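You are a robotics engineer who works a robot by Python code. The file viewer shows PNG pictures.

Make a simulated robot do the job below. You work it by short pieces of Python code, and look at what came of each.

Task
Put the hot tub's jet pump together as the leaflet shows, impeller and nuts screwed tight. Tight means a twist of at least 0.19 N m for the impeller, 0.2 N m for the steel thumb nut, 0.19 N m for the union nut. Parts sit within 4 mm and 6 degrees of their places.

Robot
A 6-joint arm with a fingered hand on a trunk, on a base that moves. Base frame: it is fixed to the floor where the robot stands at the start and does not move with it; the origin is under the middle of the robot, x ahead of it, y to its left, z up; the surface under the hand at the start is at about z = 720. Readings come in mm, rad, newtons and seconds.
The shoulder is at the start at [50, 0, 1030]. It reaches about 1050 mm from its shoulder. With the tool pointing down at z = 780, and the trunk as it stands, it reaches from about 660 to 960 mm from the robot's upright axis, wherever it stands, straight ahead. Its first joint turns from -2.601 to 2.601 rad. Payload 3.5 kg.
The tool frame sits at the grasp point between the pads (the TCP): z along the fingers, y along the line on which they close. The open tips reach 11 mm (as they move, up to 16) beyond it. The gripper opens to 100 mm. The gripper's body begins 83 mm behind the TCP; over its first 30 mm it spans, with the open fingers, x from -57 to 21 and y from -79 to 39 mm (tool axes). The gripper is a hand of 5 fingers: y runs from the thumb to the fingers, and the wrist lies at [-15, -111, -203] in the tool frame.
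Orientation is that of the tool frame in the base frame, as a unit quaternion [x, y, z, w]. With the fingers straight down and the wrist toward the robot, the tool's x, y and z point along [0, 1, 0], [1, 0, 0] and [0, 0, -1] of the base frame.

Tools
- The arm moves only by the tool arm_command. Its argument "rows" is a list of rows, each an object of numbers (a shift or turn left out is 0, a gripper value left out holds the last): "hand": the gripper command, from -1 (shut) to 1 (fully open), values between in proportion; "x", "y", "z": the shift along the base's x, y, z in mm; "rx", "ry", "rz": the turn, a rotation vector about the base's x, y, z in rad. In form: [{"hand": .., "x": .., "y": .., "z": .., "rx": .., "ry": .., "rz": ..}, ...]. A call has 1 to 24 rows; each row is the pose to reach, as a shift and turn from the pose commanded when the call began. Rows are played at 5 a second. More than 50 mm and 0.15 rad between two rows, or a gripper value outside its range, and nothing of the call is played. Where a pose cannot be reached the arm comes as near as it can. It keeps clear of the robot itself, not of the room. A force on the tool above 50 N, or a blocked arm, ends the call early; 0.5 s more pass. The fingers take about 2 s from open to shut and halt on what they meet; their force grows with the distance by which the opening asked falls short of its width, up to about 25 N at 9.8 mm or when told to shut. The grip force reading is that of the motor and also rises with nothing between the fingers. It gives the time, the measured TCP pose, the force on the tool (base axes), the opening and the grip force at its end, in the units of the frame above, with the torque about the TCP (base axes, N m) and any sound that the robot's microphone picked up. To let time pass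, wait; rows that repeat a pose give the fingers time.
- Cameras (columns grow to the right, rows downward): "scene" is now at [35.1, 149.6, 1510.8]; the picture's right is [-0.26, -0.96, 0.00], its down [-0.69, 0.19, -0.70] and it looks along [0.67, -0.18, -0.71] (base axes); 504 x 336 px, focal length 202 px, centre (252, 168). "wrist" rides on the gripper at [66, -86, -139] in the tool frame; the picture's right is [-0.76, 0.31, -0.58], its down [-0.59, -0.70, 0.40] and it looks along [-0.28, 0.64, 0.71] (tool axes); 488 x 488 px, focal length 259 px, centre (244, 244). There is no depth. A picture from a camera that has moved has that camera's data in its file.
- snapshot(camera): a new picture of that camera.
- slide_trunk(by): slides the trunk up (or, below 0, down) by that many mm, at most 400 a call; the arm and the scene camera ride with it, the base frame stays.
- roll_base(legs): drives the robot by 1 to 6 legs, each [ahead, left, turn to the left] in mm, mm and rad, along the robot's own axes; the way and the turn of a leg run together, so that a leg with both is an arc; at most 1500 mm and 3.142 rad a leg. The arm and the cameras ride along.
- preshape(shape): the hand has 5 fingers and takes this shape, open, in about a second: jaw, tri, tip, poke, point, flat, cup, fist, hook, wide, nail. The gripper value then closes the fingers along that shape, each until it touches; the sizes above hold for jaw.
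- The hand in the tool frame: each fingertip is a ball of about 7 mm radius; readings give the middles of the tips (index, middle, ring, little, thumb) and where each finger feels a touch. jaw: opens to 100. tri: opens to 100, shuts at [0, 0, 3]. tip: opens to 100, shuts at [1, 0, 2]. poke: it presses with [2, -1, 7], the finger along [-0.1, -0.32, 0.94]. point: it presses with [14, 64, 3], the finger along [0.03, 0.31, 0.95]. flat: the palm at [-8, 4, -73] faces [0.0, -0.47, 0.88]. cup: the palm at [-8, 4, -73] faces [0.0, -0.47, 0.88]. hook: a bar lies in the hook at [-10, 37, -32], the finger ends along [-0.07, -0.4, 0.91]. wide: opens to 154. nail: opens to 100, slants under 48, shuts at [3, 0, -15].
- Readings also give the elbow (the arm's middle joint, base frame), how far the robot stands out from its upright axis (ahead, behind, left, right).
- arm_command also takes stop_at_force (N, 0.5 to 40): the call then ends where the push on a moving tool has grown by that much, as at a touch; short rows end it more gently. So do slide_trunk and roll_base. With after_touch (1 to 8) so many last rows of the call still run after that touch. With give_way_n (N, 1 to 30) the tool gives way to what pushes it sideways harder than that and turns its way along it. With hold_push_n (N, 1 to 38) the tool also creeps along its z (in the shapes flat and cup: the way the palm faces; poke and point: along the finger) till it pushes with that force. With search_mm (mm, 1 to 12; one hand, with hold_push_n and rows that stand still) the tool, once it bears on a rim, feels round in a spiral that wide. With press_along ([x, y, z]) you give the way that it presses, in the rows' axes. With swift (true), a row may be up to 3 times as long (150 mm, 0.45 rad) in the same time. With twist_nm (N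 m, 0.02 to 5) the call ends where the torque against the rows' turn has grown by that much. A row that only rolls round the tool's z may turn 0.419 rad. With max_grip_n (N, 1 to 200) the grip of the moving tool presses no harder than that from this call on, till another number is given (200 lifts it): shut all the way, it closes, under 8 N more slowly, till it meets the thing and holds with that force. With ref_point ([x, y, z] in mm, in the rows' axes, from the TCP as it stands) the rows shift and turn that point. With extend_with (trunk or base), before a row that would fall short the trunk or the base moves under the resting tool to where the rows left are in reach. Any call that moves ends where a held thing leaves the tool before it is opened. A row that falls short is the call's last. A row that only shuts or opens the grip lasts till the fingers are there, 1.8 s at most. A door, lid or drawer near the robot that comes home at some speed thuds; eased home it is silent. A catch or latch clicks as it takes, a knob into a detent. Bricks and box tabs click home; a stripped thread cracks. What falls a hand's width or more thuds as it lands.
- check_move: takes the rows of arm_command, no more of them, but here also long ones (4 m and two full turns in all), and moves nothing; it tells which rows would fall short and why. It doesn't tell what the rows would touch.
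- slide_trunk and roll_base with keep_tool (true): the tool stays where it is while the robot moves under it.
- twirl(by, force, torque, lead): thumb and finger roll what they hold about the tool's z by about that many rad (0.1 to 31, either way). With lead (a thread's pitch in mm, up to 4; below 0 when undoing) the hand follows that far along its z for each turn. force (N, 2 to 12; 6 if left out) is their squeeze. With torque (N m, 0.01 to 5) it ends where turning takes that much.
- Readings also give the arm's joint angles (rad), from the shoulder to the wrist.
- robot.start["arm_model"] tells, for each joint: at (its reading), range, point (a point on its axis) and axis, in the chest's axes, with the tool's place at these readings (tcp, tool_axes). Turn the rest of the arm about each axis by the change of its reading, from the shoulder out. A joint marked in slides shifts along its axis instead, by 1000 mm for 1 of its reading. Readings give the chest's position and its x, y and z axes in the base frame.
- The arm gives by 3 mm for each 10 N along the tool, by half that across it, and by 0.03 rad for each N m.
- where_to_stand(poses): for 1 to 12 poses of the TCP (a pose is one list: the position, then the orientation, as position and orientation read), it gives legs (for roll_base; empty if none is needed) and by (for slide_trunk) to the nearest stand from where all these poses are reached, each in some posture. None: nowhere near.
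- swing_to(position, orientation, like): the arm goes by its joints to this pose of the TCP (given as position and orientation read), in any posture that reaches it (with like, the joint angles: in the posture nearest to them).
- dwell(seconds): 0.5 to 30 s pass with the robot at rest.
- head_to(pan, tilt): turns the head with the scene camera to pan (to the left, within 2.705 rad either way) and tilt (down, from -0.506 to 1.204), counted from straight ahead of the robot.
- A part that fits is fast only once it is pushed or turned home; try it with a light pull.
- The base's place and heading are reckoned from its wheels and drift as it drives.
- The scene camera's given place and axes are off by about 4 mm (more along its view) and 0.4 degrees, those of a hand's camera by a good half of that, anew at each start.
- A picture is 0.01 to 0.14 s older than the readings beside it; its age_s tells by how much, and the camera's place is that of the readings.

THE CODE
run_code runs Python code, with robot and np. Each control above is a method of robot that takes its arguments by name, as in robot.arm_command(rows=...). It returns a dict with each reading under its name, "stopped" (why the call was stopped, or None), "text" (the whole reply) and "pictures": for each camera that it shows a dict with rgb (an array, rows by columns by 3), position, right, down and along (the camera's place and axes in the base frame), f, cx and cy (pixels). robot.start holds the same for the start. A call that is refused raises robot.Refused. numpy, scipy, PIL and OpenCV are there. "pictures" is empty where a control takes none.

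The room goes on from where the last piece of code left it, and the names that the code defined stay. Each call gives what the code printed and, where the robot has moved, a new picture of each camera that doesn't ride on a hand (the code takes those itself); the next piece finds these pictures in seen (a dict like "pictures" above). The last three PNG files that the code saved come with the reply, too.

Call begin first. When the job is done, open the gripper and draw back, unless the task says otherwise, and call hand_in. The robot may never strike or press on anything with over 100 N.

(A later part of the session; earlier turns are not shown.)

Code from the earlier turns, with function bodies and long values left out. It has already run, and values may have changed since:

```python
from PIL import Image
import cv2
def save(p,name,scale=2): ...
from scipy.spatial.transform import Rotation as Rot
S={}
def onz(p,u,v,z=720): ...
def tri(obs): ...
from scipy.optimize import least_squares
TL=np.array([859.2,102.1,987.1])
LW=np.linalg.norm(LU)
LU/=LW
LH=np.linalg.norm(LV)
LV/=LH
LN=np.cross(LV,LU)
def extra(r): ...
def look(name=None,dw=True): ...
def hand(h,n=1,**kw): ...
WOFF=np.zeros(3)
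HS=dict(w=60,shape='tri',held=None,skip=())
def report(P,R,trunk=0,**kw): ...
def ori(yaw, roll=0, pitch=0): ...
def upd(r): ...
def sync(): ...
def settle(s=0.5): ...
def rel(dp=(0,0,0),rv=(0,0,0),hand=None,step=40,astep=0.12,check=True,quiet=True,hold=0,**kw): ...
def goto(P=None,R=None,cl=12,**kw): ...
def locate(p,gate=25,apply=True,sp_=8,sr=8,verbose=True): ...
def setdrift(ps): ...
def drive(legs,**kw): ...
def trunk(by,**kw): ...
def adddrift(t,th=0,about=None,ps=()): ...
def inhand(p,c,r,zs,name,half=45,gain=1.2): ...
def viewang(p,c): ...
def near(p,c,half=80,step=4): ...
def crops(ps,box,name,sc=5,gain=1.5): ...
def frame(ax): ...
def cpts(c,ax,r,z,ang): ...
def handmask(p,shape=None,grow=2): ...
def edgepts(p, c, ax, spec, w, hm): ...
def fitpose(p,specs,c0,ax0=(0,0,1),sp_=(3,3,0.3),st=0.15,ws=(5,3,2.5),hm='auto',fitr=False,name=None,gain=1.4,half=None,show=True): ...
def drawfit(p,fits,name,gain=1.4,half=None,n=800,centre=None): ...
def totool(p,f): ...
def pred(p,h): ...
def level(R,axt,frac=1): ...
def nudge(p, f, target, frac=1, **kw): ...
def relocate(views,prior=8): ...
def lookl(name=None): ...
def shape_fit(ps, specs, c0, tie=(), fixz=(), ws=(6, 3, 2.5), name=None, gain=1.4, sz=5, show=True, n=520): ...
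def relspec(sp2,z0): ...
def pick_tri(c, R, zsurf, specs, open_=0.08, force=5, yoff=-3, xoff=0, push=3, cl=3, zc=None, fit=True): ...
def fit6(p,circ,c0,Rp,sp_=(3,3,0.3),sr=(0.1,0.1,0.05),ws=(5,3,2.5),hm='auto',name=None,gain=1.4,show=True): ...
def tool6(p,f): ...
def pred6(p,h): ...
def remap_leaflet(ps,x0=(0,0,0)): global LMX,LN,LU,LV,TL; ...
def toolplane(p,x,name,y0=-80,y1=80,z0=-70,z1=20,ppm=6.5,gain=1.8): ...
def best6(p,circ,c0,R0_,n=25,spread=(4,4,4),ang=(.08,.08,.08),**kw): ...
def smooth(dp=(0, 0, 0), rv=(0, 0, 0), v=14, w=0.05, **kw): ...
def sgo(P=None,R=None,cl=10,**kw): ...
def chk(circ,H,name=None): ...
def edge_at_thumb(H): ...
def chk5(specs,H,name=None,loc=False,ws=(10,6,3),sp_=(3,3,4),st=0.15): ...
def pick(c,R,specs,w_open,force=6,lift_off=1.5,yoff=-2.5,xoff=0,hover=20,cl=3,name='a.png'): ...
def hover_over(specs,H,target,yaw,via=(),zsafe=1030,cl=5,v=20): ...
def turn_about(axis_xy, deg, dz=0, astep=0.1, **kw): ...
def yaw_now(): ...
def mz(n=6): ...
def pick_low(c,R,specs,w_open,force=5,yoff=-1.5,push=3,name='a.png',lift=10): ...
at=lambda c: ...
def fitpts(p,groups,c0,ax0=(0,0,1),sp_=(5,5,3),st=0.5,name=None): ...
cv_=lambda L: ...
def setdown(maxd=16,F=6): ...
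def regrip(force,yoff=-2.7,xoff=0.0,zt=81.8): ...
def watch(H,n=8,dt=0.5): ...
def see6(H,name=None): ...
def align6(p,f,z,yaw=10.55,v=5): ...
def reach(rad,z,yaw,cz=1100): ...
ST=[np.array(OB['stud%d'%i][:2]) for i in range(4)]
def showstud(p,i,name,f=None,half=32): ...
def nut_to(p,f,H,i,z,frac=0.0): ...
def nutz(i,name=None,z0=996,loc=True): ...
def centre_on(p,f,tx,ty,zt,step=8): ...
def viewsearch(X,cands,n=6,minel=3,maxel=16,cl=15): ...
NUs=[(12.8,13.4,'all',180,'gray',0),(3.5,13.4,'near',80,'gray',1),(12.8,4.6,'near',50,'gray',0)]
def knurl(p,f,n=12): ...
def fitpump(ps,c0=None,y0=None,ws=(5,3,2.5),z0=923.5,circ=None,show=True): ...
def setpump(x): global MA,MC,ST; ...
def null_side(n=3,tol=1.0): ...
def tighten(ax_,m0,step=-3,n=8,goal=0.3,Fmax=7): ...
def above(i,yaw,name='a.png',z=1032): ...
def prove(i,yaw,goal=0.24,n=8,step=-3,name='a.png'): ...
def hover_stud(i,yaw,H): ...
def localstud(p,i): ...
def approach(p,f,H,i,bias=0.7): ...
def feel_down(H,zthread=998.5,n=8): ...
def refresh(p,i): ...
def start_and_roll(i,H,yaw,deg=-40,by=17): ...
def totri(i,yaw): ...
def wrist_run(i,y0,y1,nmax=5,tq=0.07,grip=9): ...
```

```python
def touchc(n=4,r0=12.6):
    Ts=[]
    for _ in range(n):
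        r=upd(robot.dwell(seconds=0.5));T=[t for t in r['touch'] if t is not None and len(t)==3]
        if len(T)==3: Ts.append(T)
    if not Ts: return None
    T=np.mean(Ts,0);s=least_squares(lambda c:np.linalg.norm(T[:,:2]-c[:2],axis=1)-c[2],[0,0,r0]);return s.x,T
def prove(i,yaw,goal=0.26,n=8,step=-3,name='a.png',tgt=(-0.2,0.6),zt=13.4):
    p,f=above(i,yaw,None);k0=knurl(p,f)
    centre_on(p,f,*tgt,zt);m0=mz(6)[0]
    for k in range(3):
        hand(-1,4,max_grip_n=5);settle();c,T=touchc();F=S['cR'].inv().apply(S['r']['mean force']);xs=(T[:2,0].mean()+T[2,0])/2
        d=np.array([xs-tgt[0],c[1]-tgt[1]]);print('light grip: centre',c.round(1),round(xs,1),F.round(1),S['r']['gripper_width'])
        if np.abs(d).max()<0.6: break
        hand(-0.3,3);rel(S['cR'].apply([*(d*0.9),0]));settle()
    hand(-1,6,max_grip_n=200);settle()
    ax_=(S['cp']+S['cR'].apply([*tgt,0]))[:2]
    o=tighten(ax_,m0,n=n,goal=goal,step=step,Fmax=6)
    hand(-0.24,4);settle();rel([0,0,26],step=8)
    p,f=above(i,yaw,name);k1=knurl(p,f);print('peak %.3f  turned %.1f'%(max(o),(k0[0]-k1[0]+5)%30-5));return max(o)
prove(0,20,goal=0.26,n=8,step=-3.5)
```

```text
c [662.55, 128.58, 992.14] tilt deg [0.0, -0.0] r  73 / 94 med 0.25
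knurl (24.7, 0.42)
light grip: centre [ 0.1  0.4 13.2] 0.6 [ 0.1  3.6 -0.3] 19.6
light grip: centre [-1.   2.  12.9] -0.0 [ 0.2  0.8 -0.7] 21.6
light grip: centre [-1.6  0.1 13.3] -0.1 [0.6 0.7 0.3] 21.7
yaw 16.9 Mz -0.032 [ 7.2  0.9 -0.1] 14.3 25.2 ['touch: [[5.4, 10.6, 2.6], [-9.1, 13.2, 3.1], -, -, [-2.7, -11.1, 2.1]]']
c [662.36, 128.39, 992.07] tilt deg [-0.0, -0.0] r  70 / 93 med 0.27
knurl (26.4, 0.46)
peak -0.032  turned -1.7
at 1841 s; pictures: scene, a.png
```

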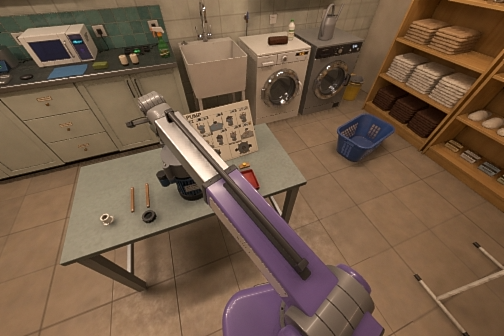

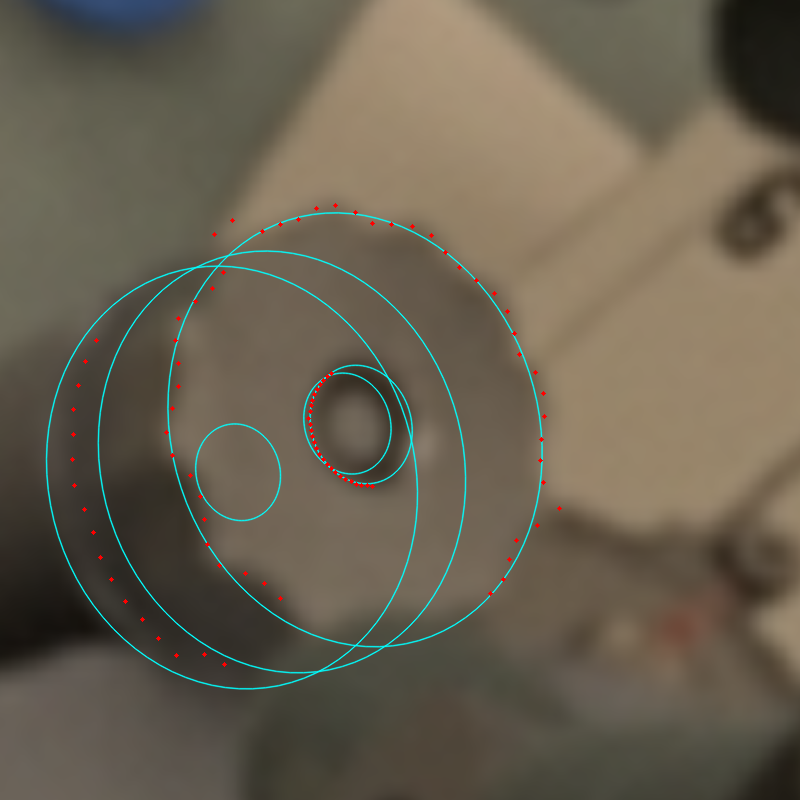

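```python
def tighten(ax_,m0,step=-3,n=8,goal=0.3,Fmax=8):
    out=[];ax_=np.array(ax_,float)
    for k in range(n):
        a=np.radians(step);o=S['cp']-np.r_[ax_,S['cp'][2]];rel(Rot.from_rotvec([0,0,a]).apply(o)-o,[0,0,a],astep=0.03,check=False)
        m,F=mz(3);r=S['r'];out.append(m[2]-m0[2]);Ft=S['cR'].inv().apply(F)
        print('yaw %.1f Mz %.3f'%(yaw_now(),out[-1]),Ft.round(1),r['gripper_width'],r['grip_force'],extra(r))
        if out[-1]>goal or np.hypot(*F[:2])>Fmax or r['gripper_width']<10: break
    return out
def prove(i,yaw,goal=0.26,n=8,step=-3,name='a.png',tgt=(-0.2,0.3),zt=13.4):
    p,f=above(i,yaw,None);k0=knurl(p,f)
    centre_on(p,f,*tgt,zt);m0=mz(6)[0]
    for k in range(4):
        hand(-1,6,max_grip_n=200);settle();c,T=touchc(3);F=S['cR'].inv().apply(mz(1)[1]);print('grip: centre',c.round(1),F.round(1),S['r']['gripper_width'],S['r']['grip_force'])
        if abs(F[0])<2.5 and abs(F[1])<3.5 and S['r']['gripper_width']>13: break
        hand(-0.3,3);rel(S['cR'].apply([np.clip(-F[0]*0.2,-1,1),np.clip(F[1]*0.15,-0.8,0.8),0]));settle()
    else:
        hand(-0.24,4);settle();rel([0,0,26],step=8);return 0
    ax_=(S['cp']+S['cR'].apply([*tgt,0]))[:2]
    o=tighten(ax_,m0,n=n,goal=goal,step=step,Fmax=7)
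    hand(-0.24,4);settle();rel([0,0,26],step=8)
    p,f=above(i,yaw,name);k1=knurl(p,f);print('peak %.3f  turned %.1f'%(max(o),(k0[0]-k1[0]+5)%30-5));return max(o)
prove(0,20,goal=0.26,n=8,step=-3.5)
```

```text
c [662.41, 128.42, 992.3] tilt deg [-0.0, -0.0] r  70 / 92 med 0.25
knurl (26.4, 0.48)
grip: centre [-0.   2.1 13. ] [0.5 0.8 0.1] 17.5 24.7
yaw 17.1 Mz 0.138 [ 1.4  0.7 -0.5] 17.3 24.3 ['touch: [[5.8, 13.3, 3.3], [-8.2, 12.6, 2.4], -, -, [0.3, -10.4, 1.8]]']
yaw 13.7 Mz 0.225 [2.  2.4 0.1] 17.2 24.9 ['touch: [[6.3, 12.3, 2.3], [-9.2, 12.3, 3.4], -, -, [-0.8, -10.8, 2.3]]']
yaw 9.6 Mz 0.005 [5.4 3.2 0. ] 16.8 24.8 ['touch: [[7.8, 11.0, 3.0], [-6.7, 12.4, 3.5], -, -, [2.0, -9.9, 1.8]]']
yaw 5.8 Mz -0.035 [ 7.7  3.  -0.1] 17.2 25.5 ['touch: [[4.7, 11.9, 3.4], [-6.7, 13.7, 4.3], -, -, [0.4, -10.2, 2.7]]']
c [662.48, 128.53, 991.62] tilt deg [-0.0, -0.0] r  72 / 92 med 0.24
knurl (27.2, 0.51)
peak 0.225  turned -0.8
at 1869 s; pictures: scene, a.png
```

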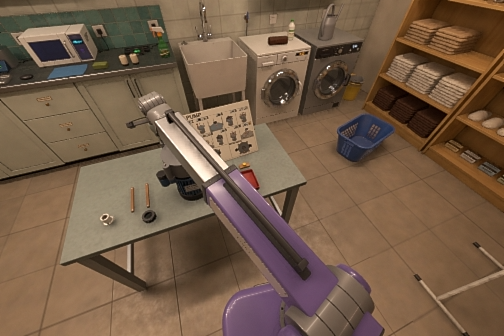

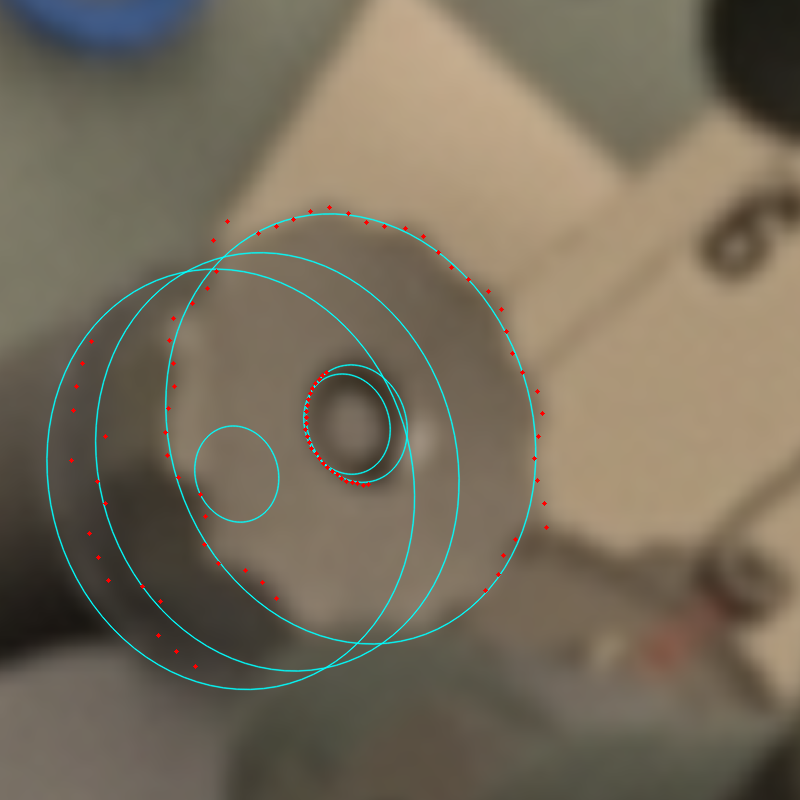

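```python
def bite(i,yaw,deg=-14,tq=0.3,tgt=(-0.2,0.3),zt=13.4,reps=3,name='a.png'):
    p,f=above(i,yaw,None);k0=knurl(p,f)
    centre_on(p,f,*tgt,zt);m0=mz(6)[0];best=0
    for k in range(reps+3):
        hand(-1,5,max_grip_n=200);settle();F=S['cR'].inv().apply(mz(1)[1]);print('grip',F.round(1),S['r']['gripper_width'],S['r']['grip_force'])
        if abs(F[0])<2.5 and abs(F[1])<3.5 and S['r']['gripper_width']>13:
            y0=yaw_now();ax_=(S['cp']+S['cR'].apply([*tgt,0]))[:2];P0,R0=S['cp'].copy(),S['cR']
            a=np.radians(deg);o=S['cp']-np.r_[ax_,S['cp'][2]];r=rel(Rot.from_rotvec([0,0,a]).apply(o)-o,[0,0,a],astep=0.045,check=False,twist_nm=tq)
            m,F=mz(2);v=m[2]-m0[2];best=max(best,v);print('   end Mz %.3f static %.3f'%(r['moment'][2]-m0[2],v),'turn %.1f'%(yaw_now()-y0),r['stopped'],S['cR'].inv().apply(F).round(1),S['r']['gripper_width'])
            hand(-0.28,3);settle();reps-=1
            if v>0.255 or reps==0: break
            rel(P0-S['cp'],(R0*S['cR'].inv()).as_rotvec());settle()
        else:
            hand(-0.28,3);rel(S['cR'].apply([np.clip(-F[0]*0.2,-1,1),np.clip(F[1]*0.15,-0.8,0.8),0]));settle()
    hand(-0.24,2);rel([0,0,26],step=8)
    p,f=above(i,yaw,name);k1=knurl(p,f);print('best static %.3f  turned %.1f'%(best,(k0[0]-k1[0]+5)%30-5));return best
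bite(0,20)
```

```text
c [662.41, 128.58, 991.5] tilt deg [-0.0, -0.0] r  77 / 94 med 0.23
knurl (27.0, 0.41)
grip [-1.1 -0.6  0.1] 19.6 19.3
   end Mz 0.187 static 0.222 turn -13.2 None [-0.6 -2.7 -0.4] 17.3
grip [-0.   1.1  0.2] 14.5 25.7
   end Mz 0.217 static 0.177 turn -13.7 None [ 2.   0.9 -0.4] 11.5
grip [-1.1 -0.9 -0.1] 15.8 24.8
   end Mz 0.207 static 0.237 turn -13.6 None [ 2.6 -2.3 -0.3] 15.9
c [662.5, 128.61, 992.41] tilt deg [-0.0, -0.0] r  76 / 94 med 0.25
knurl (20.6, 0.46)
best static 0.237  turned 6.4
at 1908 s; pictures: scene, a.png
```

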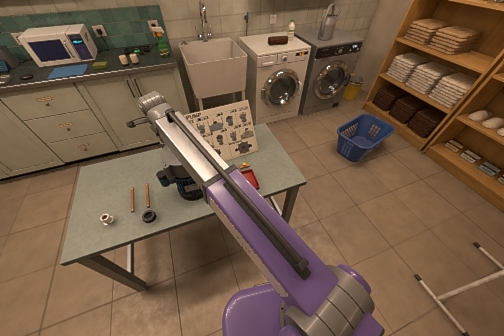

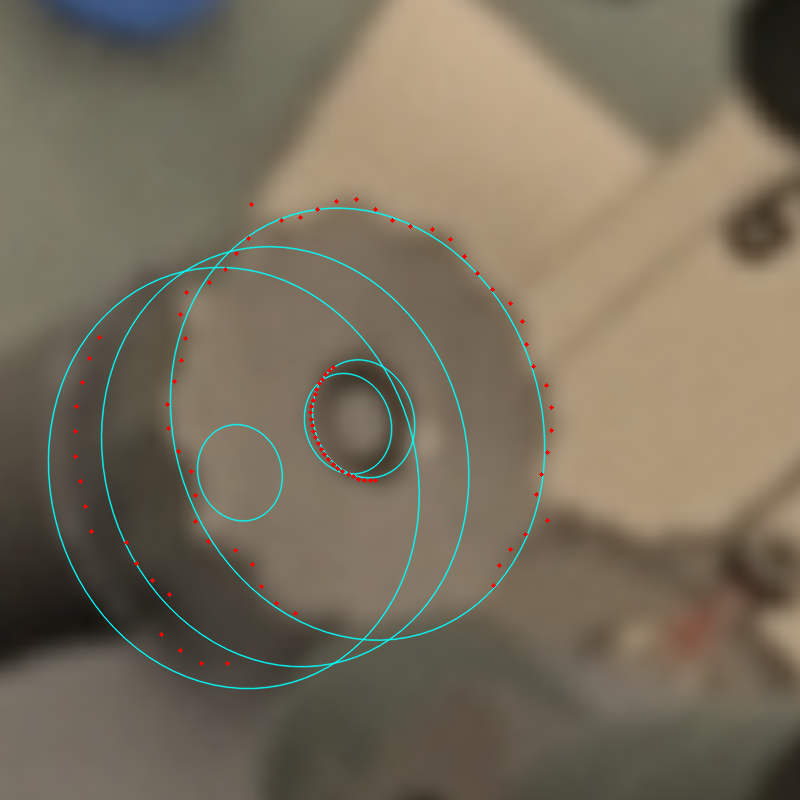

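```python
bite(0,22,deg=-19,reps=4,tq=0.33)
```

```text
c [662.6, 128.77, 992.48] tilt deg [0.0, -0.0] r  72 / 94 med 0.26
knurl (20.3, 0.44)
grip [ 1.5 -2.   0.4] 16.8 24.9
   end Mz 0.237 static 0.252 turn -18.9 None [-1.  -0.2 -0.7] 16.7
grip [ 1.  -1.   0.1] 19.2 17.3
   end Mz 0.247 static 0.272 turn -18.6 None [ 3.   0.9 -0.7] 15.4
c [662.52, 128.44, 992.5] tilt deg [0.0, -0.0] r  70 / 94 med 0.26
knurl (15.8, 0.44)
best static 0.272  turned 4.5
at 1938 s; pictures: scene, a.png
```

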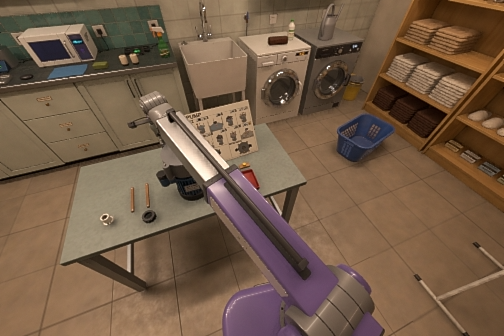

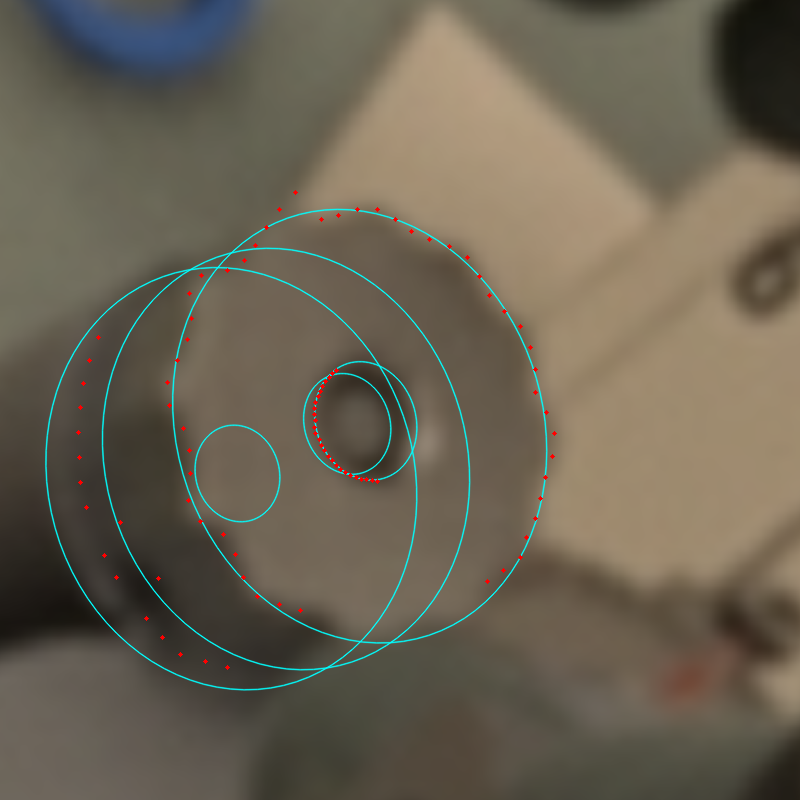

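```python
goto([680,-150,1140],ori(5),cl=5);HS['skip']=()
goto([640,-380,1140],ori(0),cl=5)
def base_w():
    r=S['r'];return np.array(r['chest position'][:2]),np.degrees(np.arctan2(r['chest axes'][0][1],r['chest axes'][0][0]))
print(base_w())
drive([[0,-335,0],[265,0,0],[0,0,0.45]])
print(base_w(),S['cp'])
```

```text
(array([ -83.4, -277.4]), np.float64(0.6078453810927563))
t 1948.6 pos [ 878.5 -401.6 1141.5] F [0.7, -0.8, -0.1] M [-0.01, -0.01, -0.03] w 37.5 g 0.1 stop None []
[186.2, -627.8, 0.48]
(array([ 183. , -624.3]), np.float64(26.3228245311894)) [ 880.2 -403.2 1140.5]
at 1949 s; pictures: scene
```

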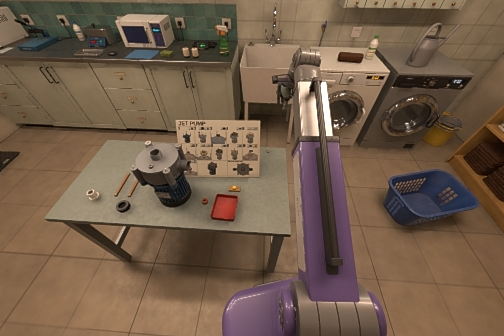

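```python
ps=relocate([([740,-250,1080],ori(5)),([790,-380,980],ori(15))])
CV=[]
for P,y in [([960,-440,900],30),([985,-430,820],60)]:
    report(P,ori(y));goto(P,ori(y));CV.append(look())
save(CV[0],'a.png');save(CV[1],'b.png')
```

```text
locate 211 / 232 d [ 2.4  3.4  0.9 -0.7  0.5 -5.5] sig [0.1 0.2 0.2]
locate 199 / 225 d [ 1.3  3.6  1.2 -0.6 -0.2 -5.4] sig [0.1 0.1 0.2]
drift -1.27 [ 9.  11.4  0. ] [[0.2, -0.2, 0.9], [-0.2, 0.2, 1.2]]
[ 960. -440.  900.] q [0.32, 1.57, 0.0, 0.17, 0.28, -0.98, -0.47] err 0.0 [('leaflet', 113), ('table', 170), ('outlet', 393), ('stud1', 419)]
[ 985. -430.  820.] q [0.37, 1.46, 0.0, 0.24, 0.58, -1.13, -1.12] err 0.0 [('table', 90), ('leaflet', 108), ('outlet', 407), ('housing', 451)]
at 1960 s; pictures: scene, a.png, b.png
```

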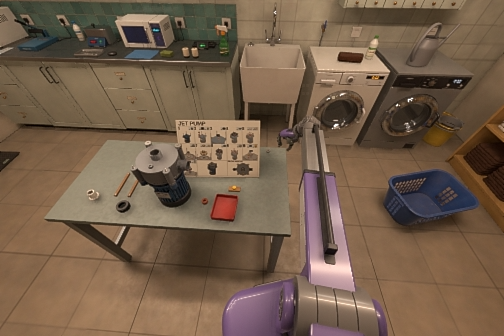

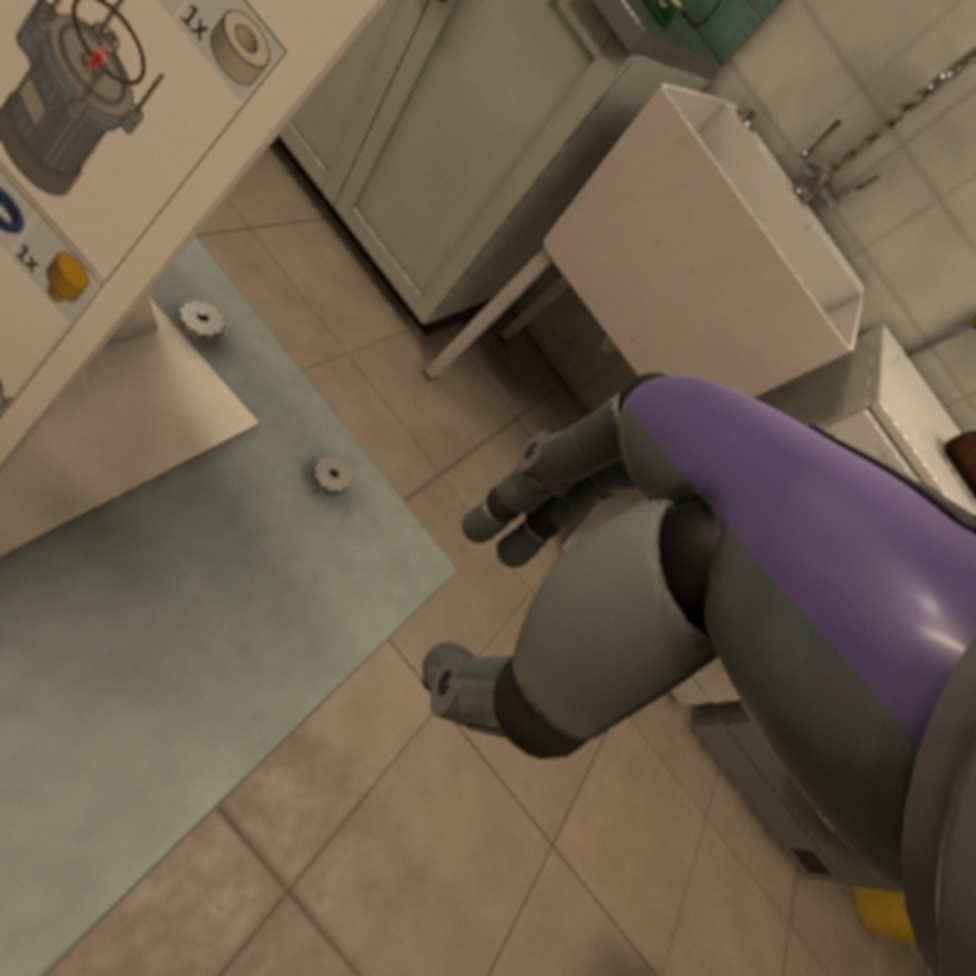

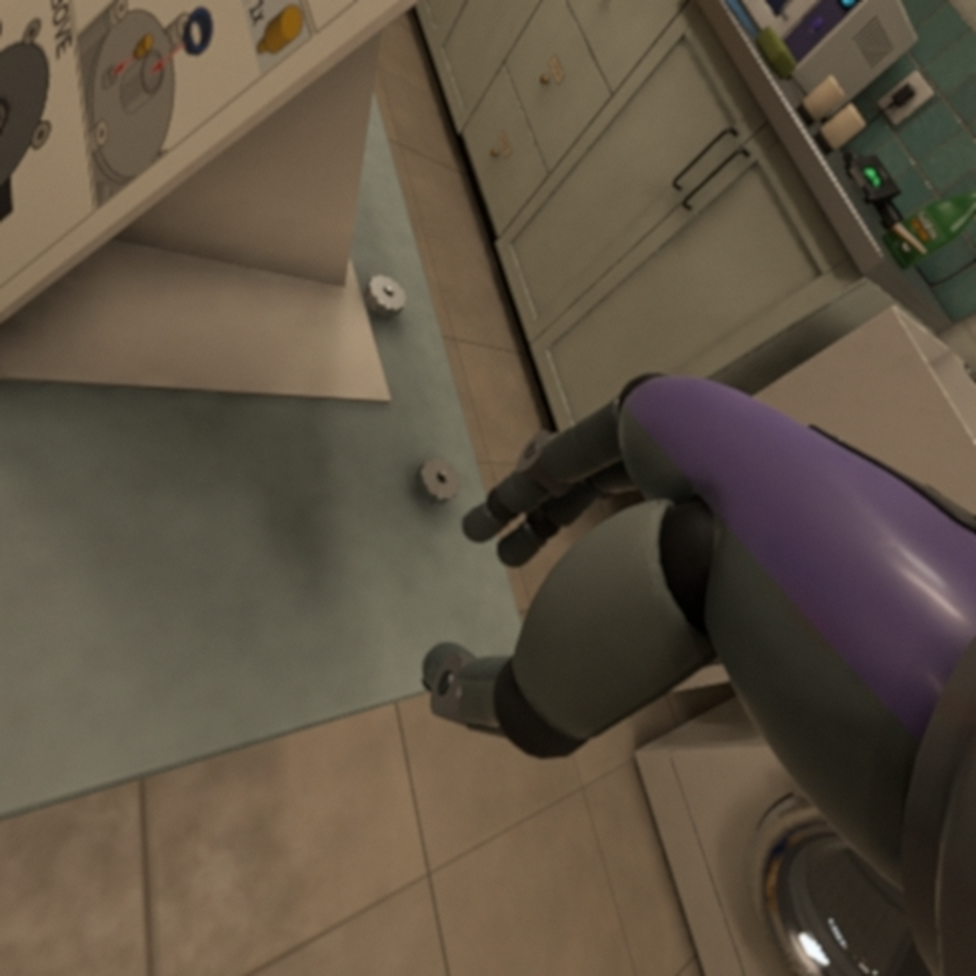

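```python
h=lambda u,v:(u/2-0.25,v/2-0.25)
NC,e_=tri([(CV[0],*h(333,473)),(CV[1],*h(440,479))]);print(NC,e_)
ND,e_=tri([(CV[0],*h(202,317)),(CV[1],*h(387,293))]);print(ND,e_)
print('plate corner',tri([(CV[0],*h(258,425)),(CV[1],*h(390,401))]))
print('gusset tip',tri([(CV[0],*h(156,331)),(CV[1],*h(346,285))]))
print(onz(CV[1],*h(440,479),733.5),onz(CV[1],*h(387,293),733.5),onz(CV[1],*h(350,262),722),onz(CV[1],*h(110,238),722))
for y in (20,35,50,60,70): report([*NC[:2],733],ori(y),skip=('table',))
print(TL,LU,LV,LN,LW,LH,WOFF)
```

```text
[1029.9 -336.1  731.6] [[0.1, -0.0], [-0.1, -0.0]]
[1000.  -206.9  732.4] [[0.0, 0.0], [0.0, 0.0]]
plate corner (array([1001.7, -287.5,  726.9]), [[0.4, -0.1], [-0.4, -0.0]])
gusset tip (array([ 971.7, -212.3,  730. ]), [[1.2, -0.3], [-1.2, -0.1]])
[1028.9 -337.2  733.5] [ 999.4 -208.2  733.5] [ 978.9 -180.6  722. ] [ 857.2 -234.4  722. ]
[1029.9 -336.1  733. ] q [0.17, 1.35, 0.0, 0.27, 0.06, -0.71, -0.09] err 0.0 [('leaflet', -9), ('outlet', 313), ('ear1', 349), ('stud1', 350)]
[1029.9 -336.1  733. ] q [0.2, 1.35, 0.0, 0.28, 0.31, -0.76, -0.52] err 0.0 [('leaflet', 3), ('outlet', 328), ('ear1', 368), ('stud1', 369)]
[1029.9 -336.1  733. ] q [0.23, 1.36, 0.0, 0.3, 0.49, -0.88, -0.88] err 0.0 [('leaflet', 31), ('outlet', 340), ('housing', 386), ('plate', 391)]
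[1029.9 -336.1  733. ] q [0.25, 1.36, 0.0, 0.31, 0.57, -0.98, -1.08] err 0.0 [('leaflet', 49), ('outlet', 347), ('housing', 393), ('plate', 398)]
[1029.9 -336.1  733. ] q [0.26, 1.37, 0.0, 0.33, 0.62, -1.09, -1.25] err 0.0 [('leaflet', 68), ('outlet', 352), ('housing', 398), ('plate', 403)]
[862.7 108.1 987.1] [ 0.2 -1.   0. ] [-0.5 -0.1 -0.9] [-0.8 -0.2  0.5] 411.6774093466202 299.0951245844539 [0. 0. 0.]
at 1960 s; pictures: none, as the robot has not moved
```

```python
HS['w']=38
p,f,H=pick([1029.2,-336.8,720.5],ori(55),NUs,38,force=7,lift_off=0.8,yoff=-0.3,xoff=-0.5,hover=20,cl=3,name='c.png')
assert abs(H[0][2]-12)<3 and S['r']['gripper_width']>12
HS['w']=26;HS['held']=np.array([[-1,0,5,10.]]);HS['skip']=('table',)
sgo(S['cp']+[-10,-35,70],cl=20,v=20)
sgo([960,-430,1080],ori(45),v=30,cl=20);sgo([720,-80,1100],ori(35),v=30)
for y in (20,35,50,65): report(np.r_[ST[3],1005],ori(y))
```

```text
c [1028.89, -337.07, 720.5] tilt deg [0.0, 0.0] r  78 / 92 med 0.27
t 1968.1 pos [1029.2 -337.5  732.5] F [-0.4, 0.0, 0.2] M [-0.01, 0.03, 0.05] w 38.2 g 0.1 stop stopped in row 8: the force on the tool changed by as much as was asked; the commanded pose now lies on the row's line, as far along as the tool got ['touch: [-, -, -, -, [4.1, -30.0, 11.6]]', "stopped in row 8: the force on the tool changed by as much as was asked; the commanded pose now lies on the row's line, as far along as the tool got"]
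touch z 732.5000000000001
c [1029.07, -336.77, 720.54] tilt deg [0.0, 0.0] r  82 / 103 med 0.49
before [-1.4  0.6 12.3]
t 1972.3 pos [1027.5 -336.1  733. ] F [-0.69, -0.14, 0.07] M [-0.01, -0.03, 0.0] w 19.8 g 4.9 stop None ['touch: [[6.4, 11.2, 3.8], [-6.9, 12.1, 4.2], -, -, [-2.3, -12.6, 3.3]]']
c [1029.19, -337.41, 720.54] tilt deg [0.6, 0.5] r  62 / 79 med 0.31
c [1029.01, -336.86, 735.54] tilt deg [1.3, 0.6] r  63 / 79 med 0.29
  in hand [-1.89, -0.28, 12.23] [-0.8  1.2] [-0.26, -0.17, -0.17] 19.8 5.5 ['touch: [[6.2, 11.0, 3.6], [-7.2, 11.9, 4.0], -, -, [-2.6, -13.5, 3.0]]']
t 1976.1 pos [1019.5 -371.7  815.1] F [0.1, 0.6, 0.1] M [-0.02, 0.02, 0.02] w 9.7 g 0.0 stop stopped in row 6: the held thing left the tool; the commanded pose is now the measured one ['heard: thud', 'stopped in row 6: the held thing left the tool; the commanded pose is now the measured one']
Traceback (most recent call last):
  File "code198", line 5, in <module>
    sgo(S['cp']+[-10,-35,70],cl=20,v=20)
    ~~~^^^^^^^^^^^^^^^^^^^^^^^^^^^^^^^^^
  File "code87", line 24, in sgo
    return smooth(P-S['cp'],(R*S['cR'].inv()).as_rotvec(),**kw)
  File "code87", line 18, in smooth
    if r['stopped']: brief(r);sync();raise RuntimeError('stopped')
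                                     ^^^^^^^^^^^^^^^^^^^^^^^^^^^^^
RuntimeError: stopped
at 1976 s; pictures: scene, c.png
```

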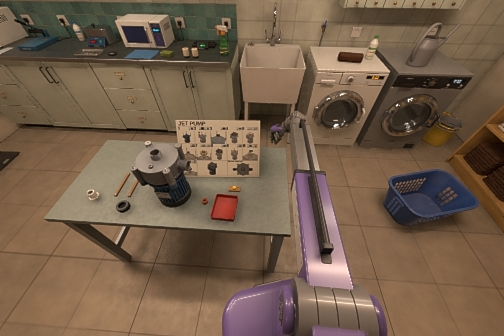

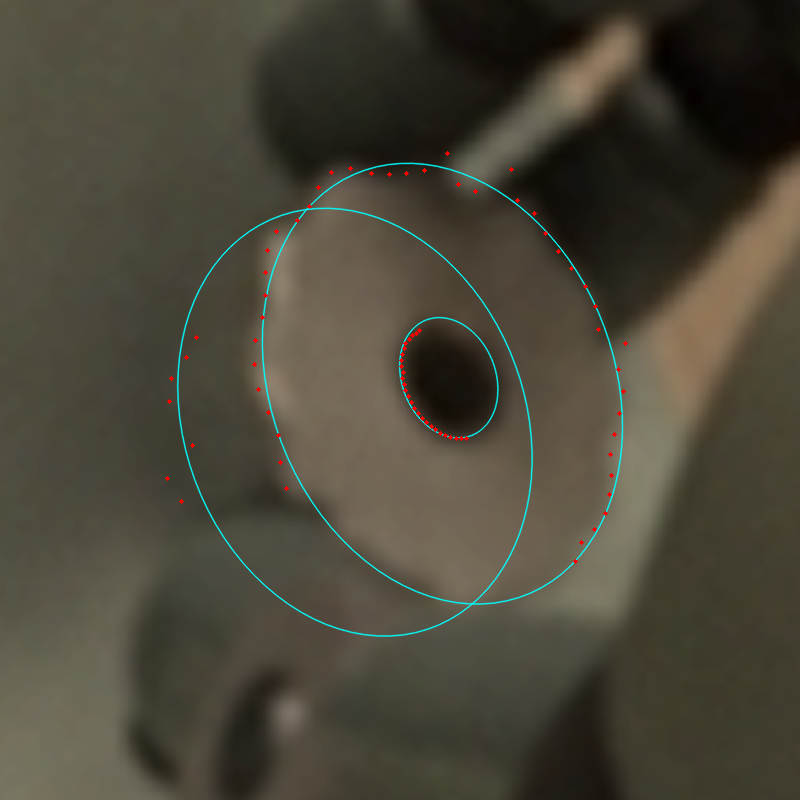

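```python
HS['held']=None;HS['skip']=()
upd(robot.dwell(seconds=1.5));print(extra(S['r']))
p=look('a.png');q=robot.snapshot(camera='scene')['pictures']['scene']
Image.fromarray(cv2.resize(q['rgb'][100:280,220:460],None,fx=4,fy=4,interpolation=cv2.INTER_CUBIC)).save('b.png')
```

```text
[]
at 1979 s; pictures: scene, a.png, b.png
```

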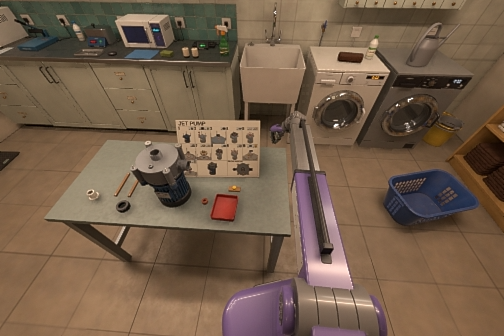

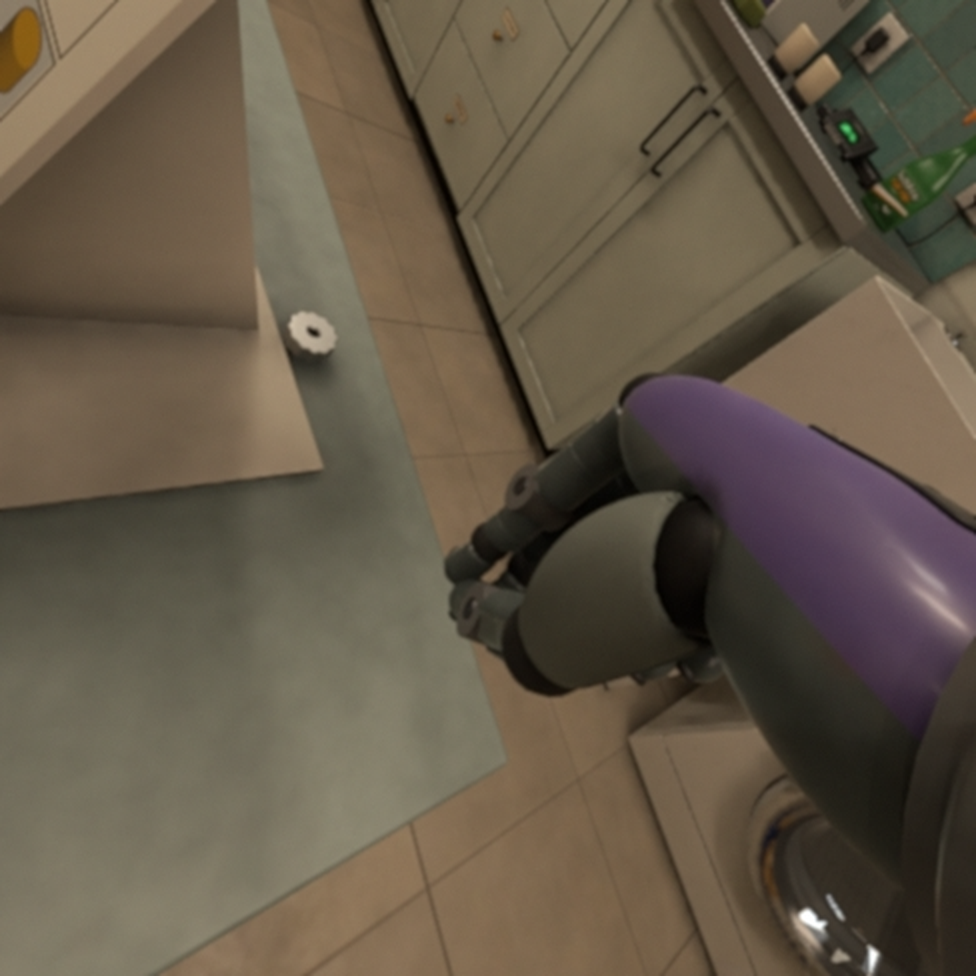

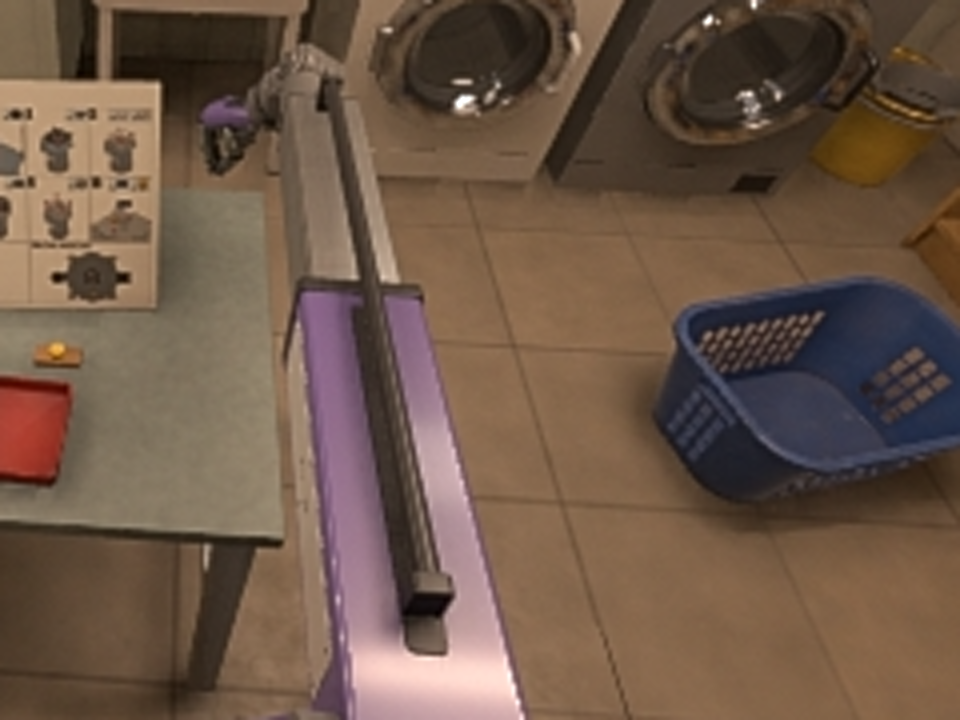

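```python
hand(-0.24,3,max_grip_n=200);HS['w']=38
goto([1000,-450,900],ori(40));FV=[]
for P,y in [([1020,-560,900],20),([1020,-700,900],-5)]:
    goto(P,ori(y));FV.append(look())
save(FV[0],'a.png');save(FV[1],'b.png')
q=robot.snapshot(camera='scene')['pictures']['scene']
Image.fromarray(cv2.resize(q['rgb'][100:280,220:460],None,fx=4,fy=4,interpolation=cv2.INTER_CUBIC)).save('c.png')
```

```text
at 1988 s; pictures: scene, a.png, b.png, c.png
```

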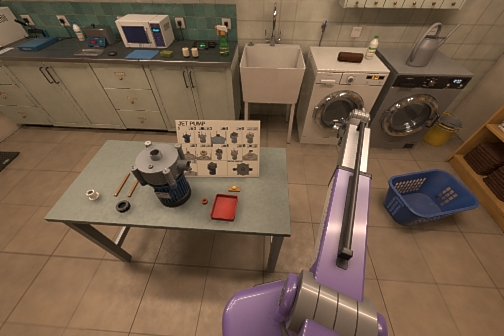

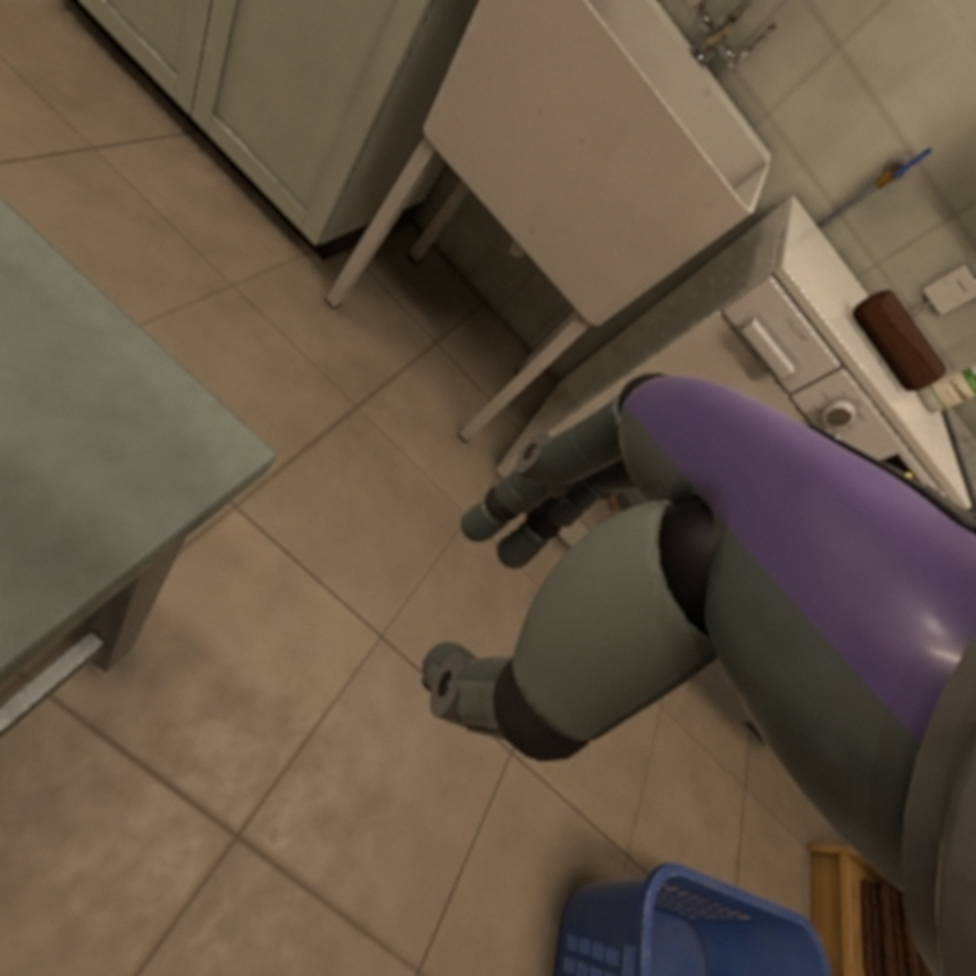

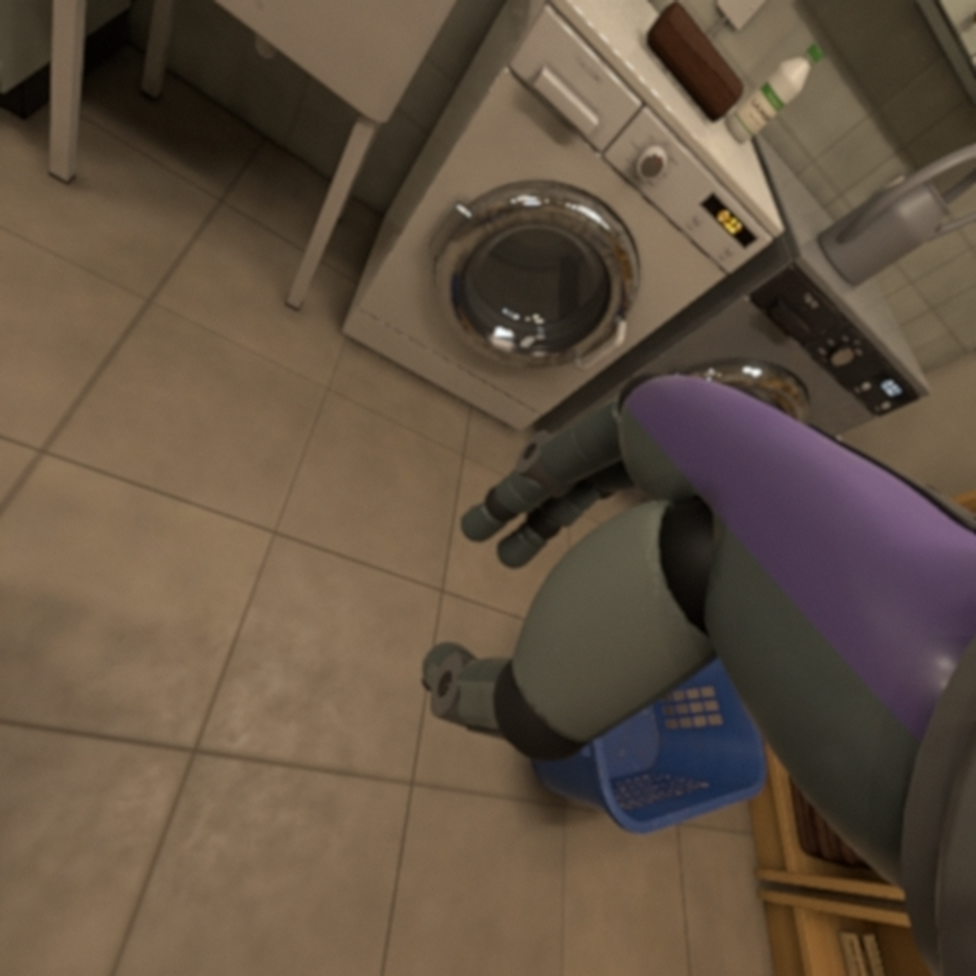

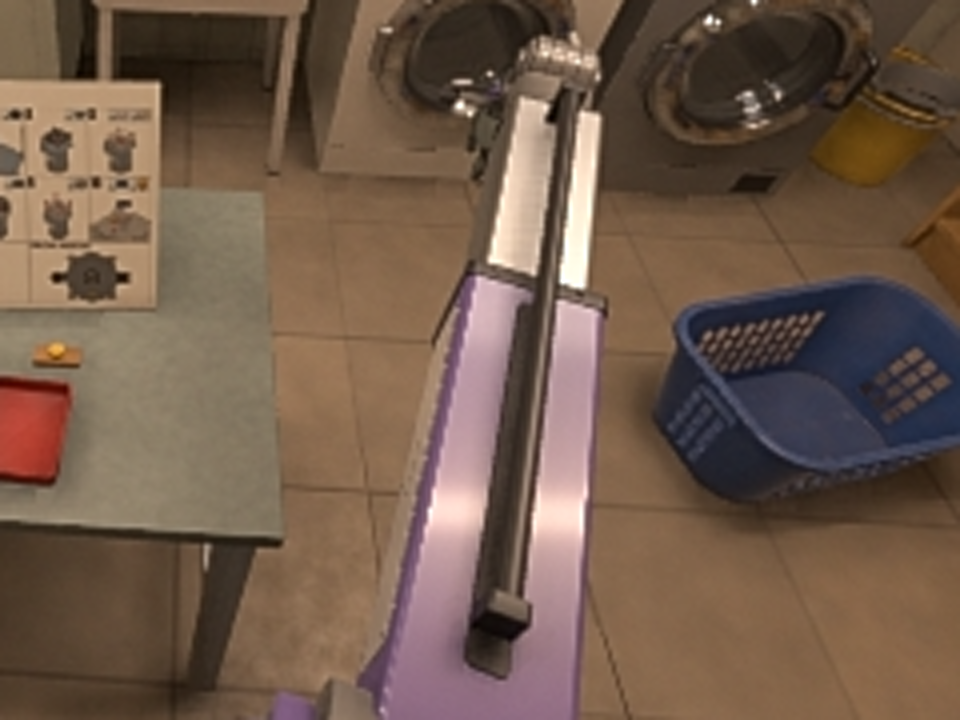

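```python
def enh(p,name=None,sc=2):
    g=p['rgb'].astype(np.float32);d=g-cv2.GaussianBlur(g,(0,0),6);im=np.clip(g*1.1+3*cv2.GaussianBlur(d,(0,0),0.8),0,255).astype(np.uint8);im=cv2.resize(im,None,fx=sc,fy=sc,interpolation=cv2.INTER_CUBIC)
    if name: Image.fromarray(im).save(name)
    return im
for P,R in [([1010,-560,1000],ori(55)),([900,-700,900],ori(55)*Rot.from_rotvec([0.4,0,0])),([900,-750,900],ori(-60)*Rot.from_rotvec([0.3,0,0]))]:
    report(P,R)
    try: goto(P,R);FV.append(look())
    except Exception as e: print(e)
for k,p_ in zip('abc',FV[2:]): enh(p_,k+'.png')
```

```text
[1010. -560. 1000.] q [0.54, 1.71, 0.0, 0.26, 0.56, -1.38, -1.06] err 0.0 [('leaflet', 232), ('table', 270), ('outlet', 493), ('ear2', 521)]
[ 900. -700.  900.] q [0.65, 1.62, 0.0, 0.21, 0.22, -1.52, -1.16] err 0.0 [('table', 160), ('leaflet', 337), ('outlet', 517), ('ear2', 540)]
[ 900. -750.  900.] q [0.64, 1.61, 0.0, 0.17, -0.27, -1.39, 0.88] err 0.0 [('table', 162), ('leaflet', 369), ('outlet', 516), ('ear2', 539)]
at 1998 s; pictures: scene, a.png, b.png, c.png
```

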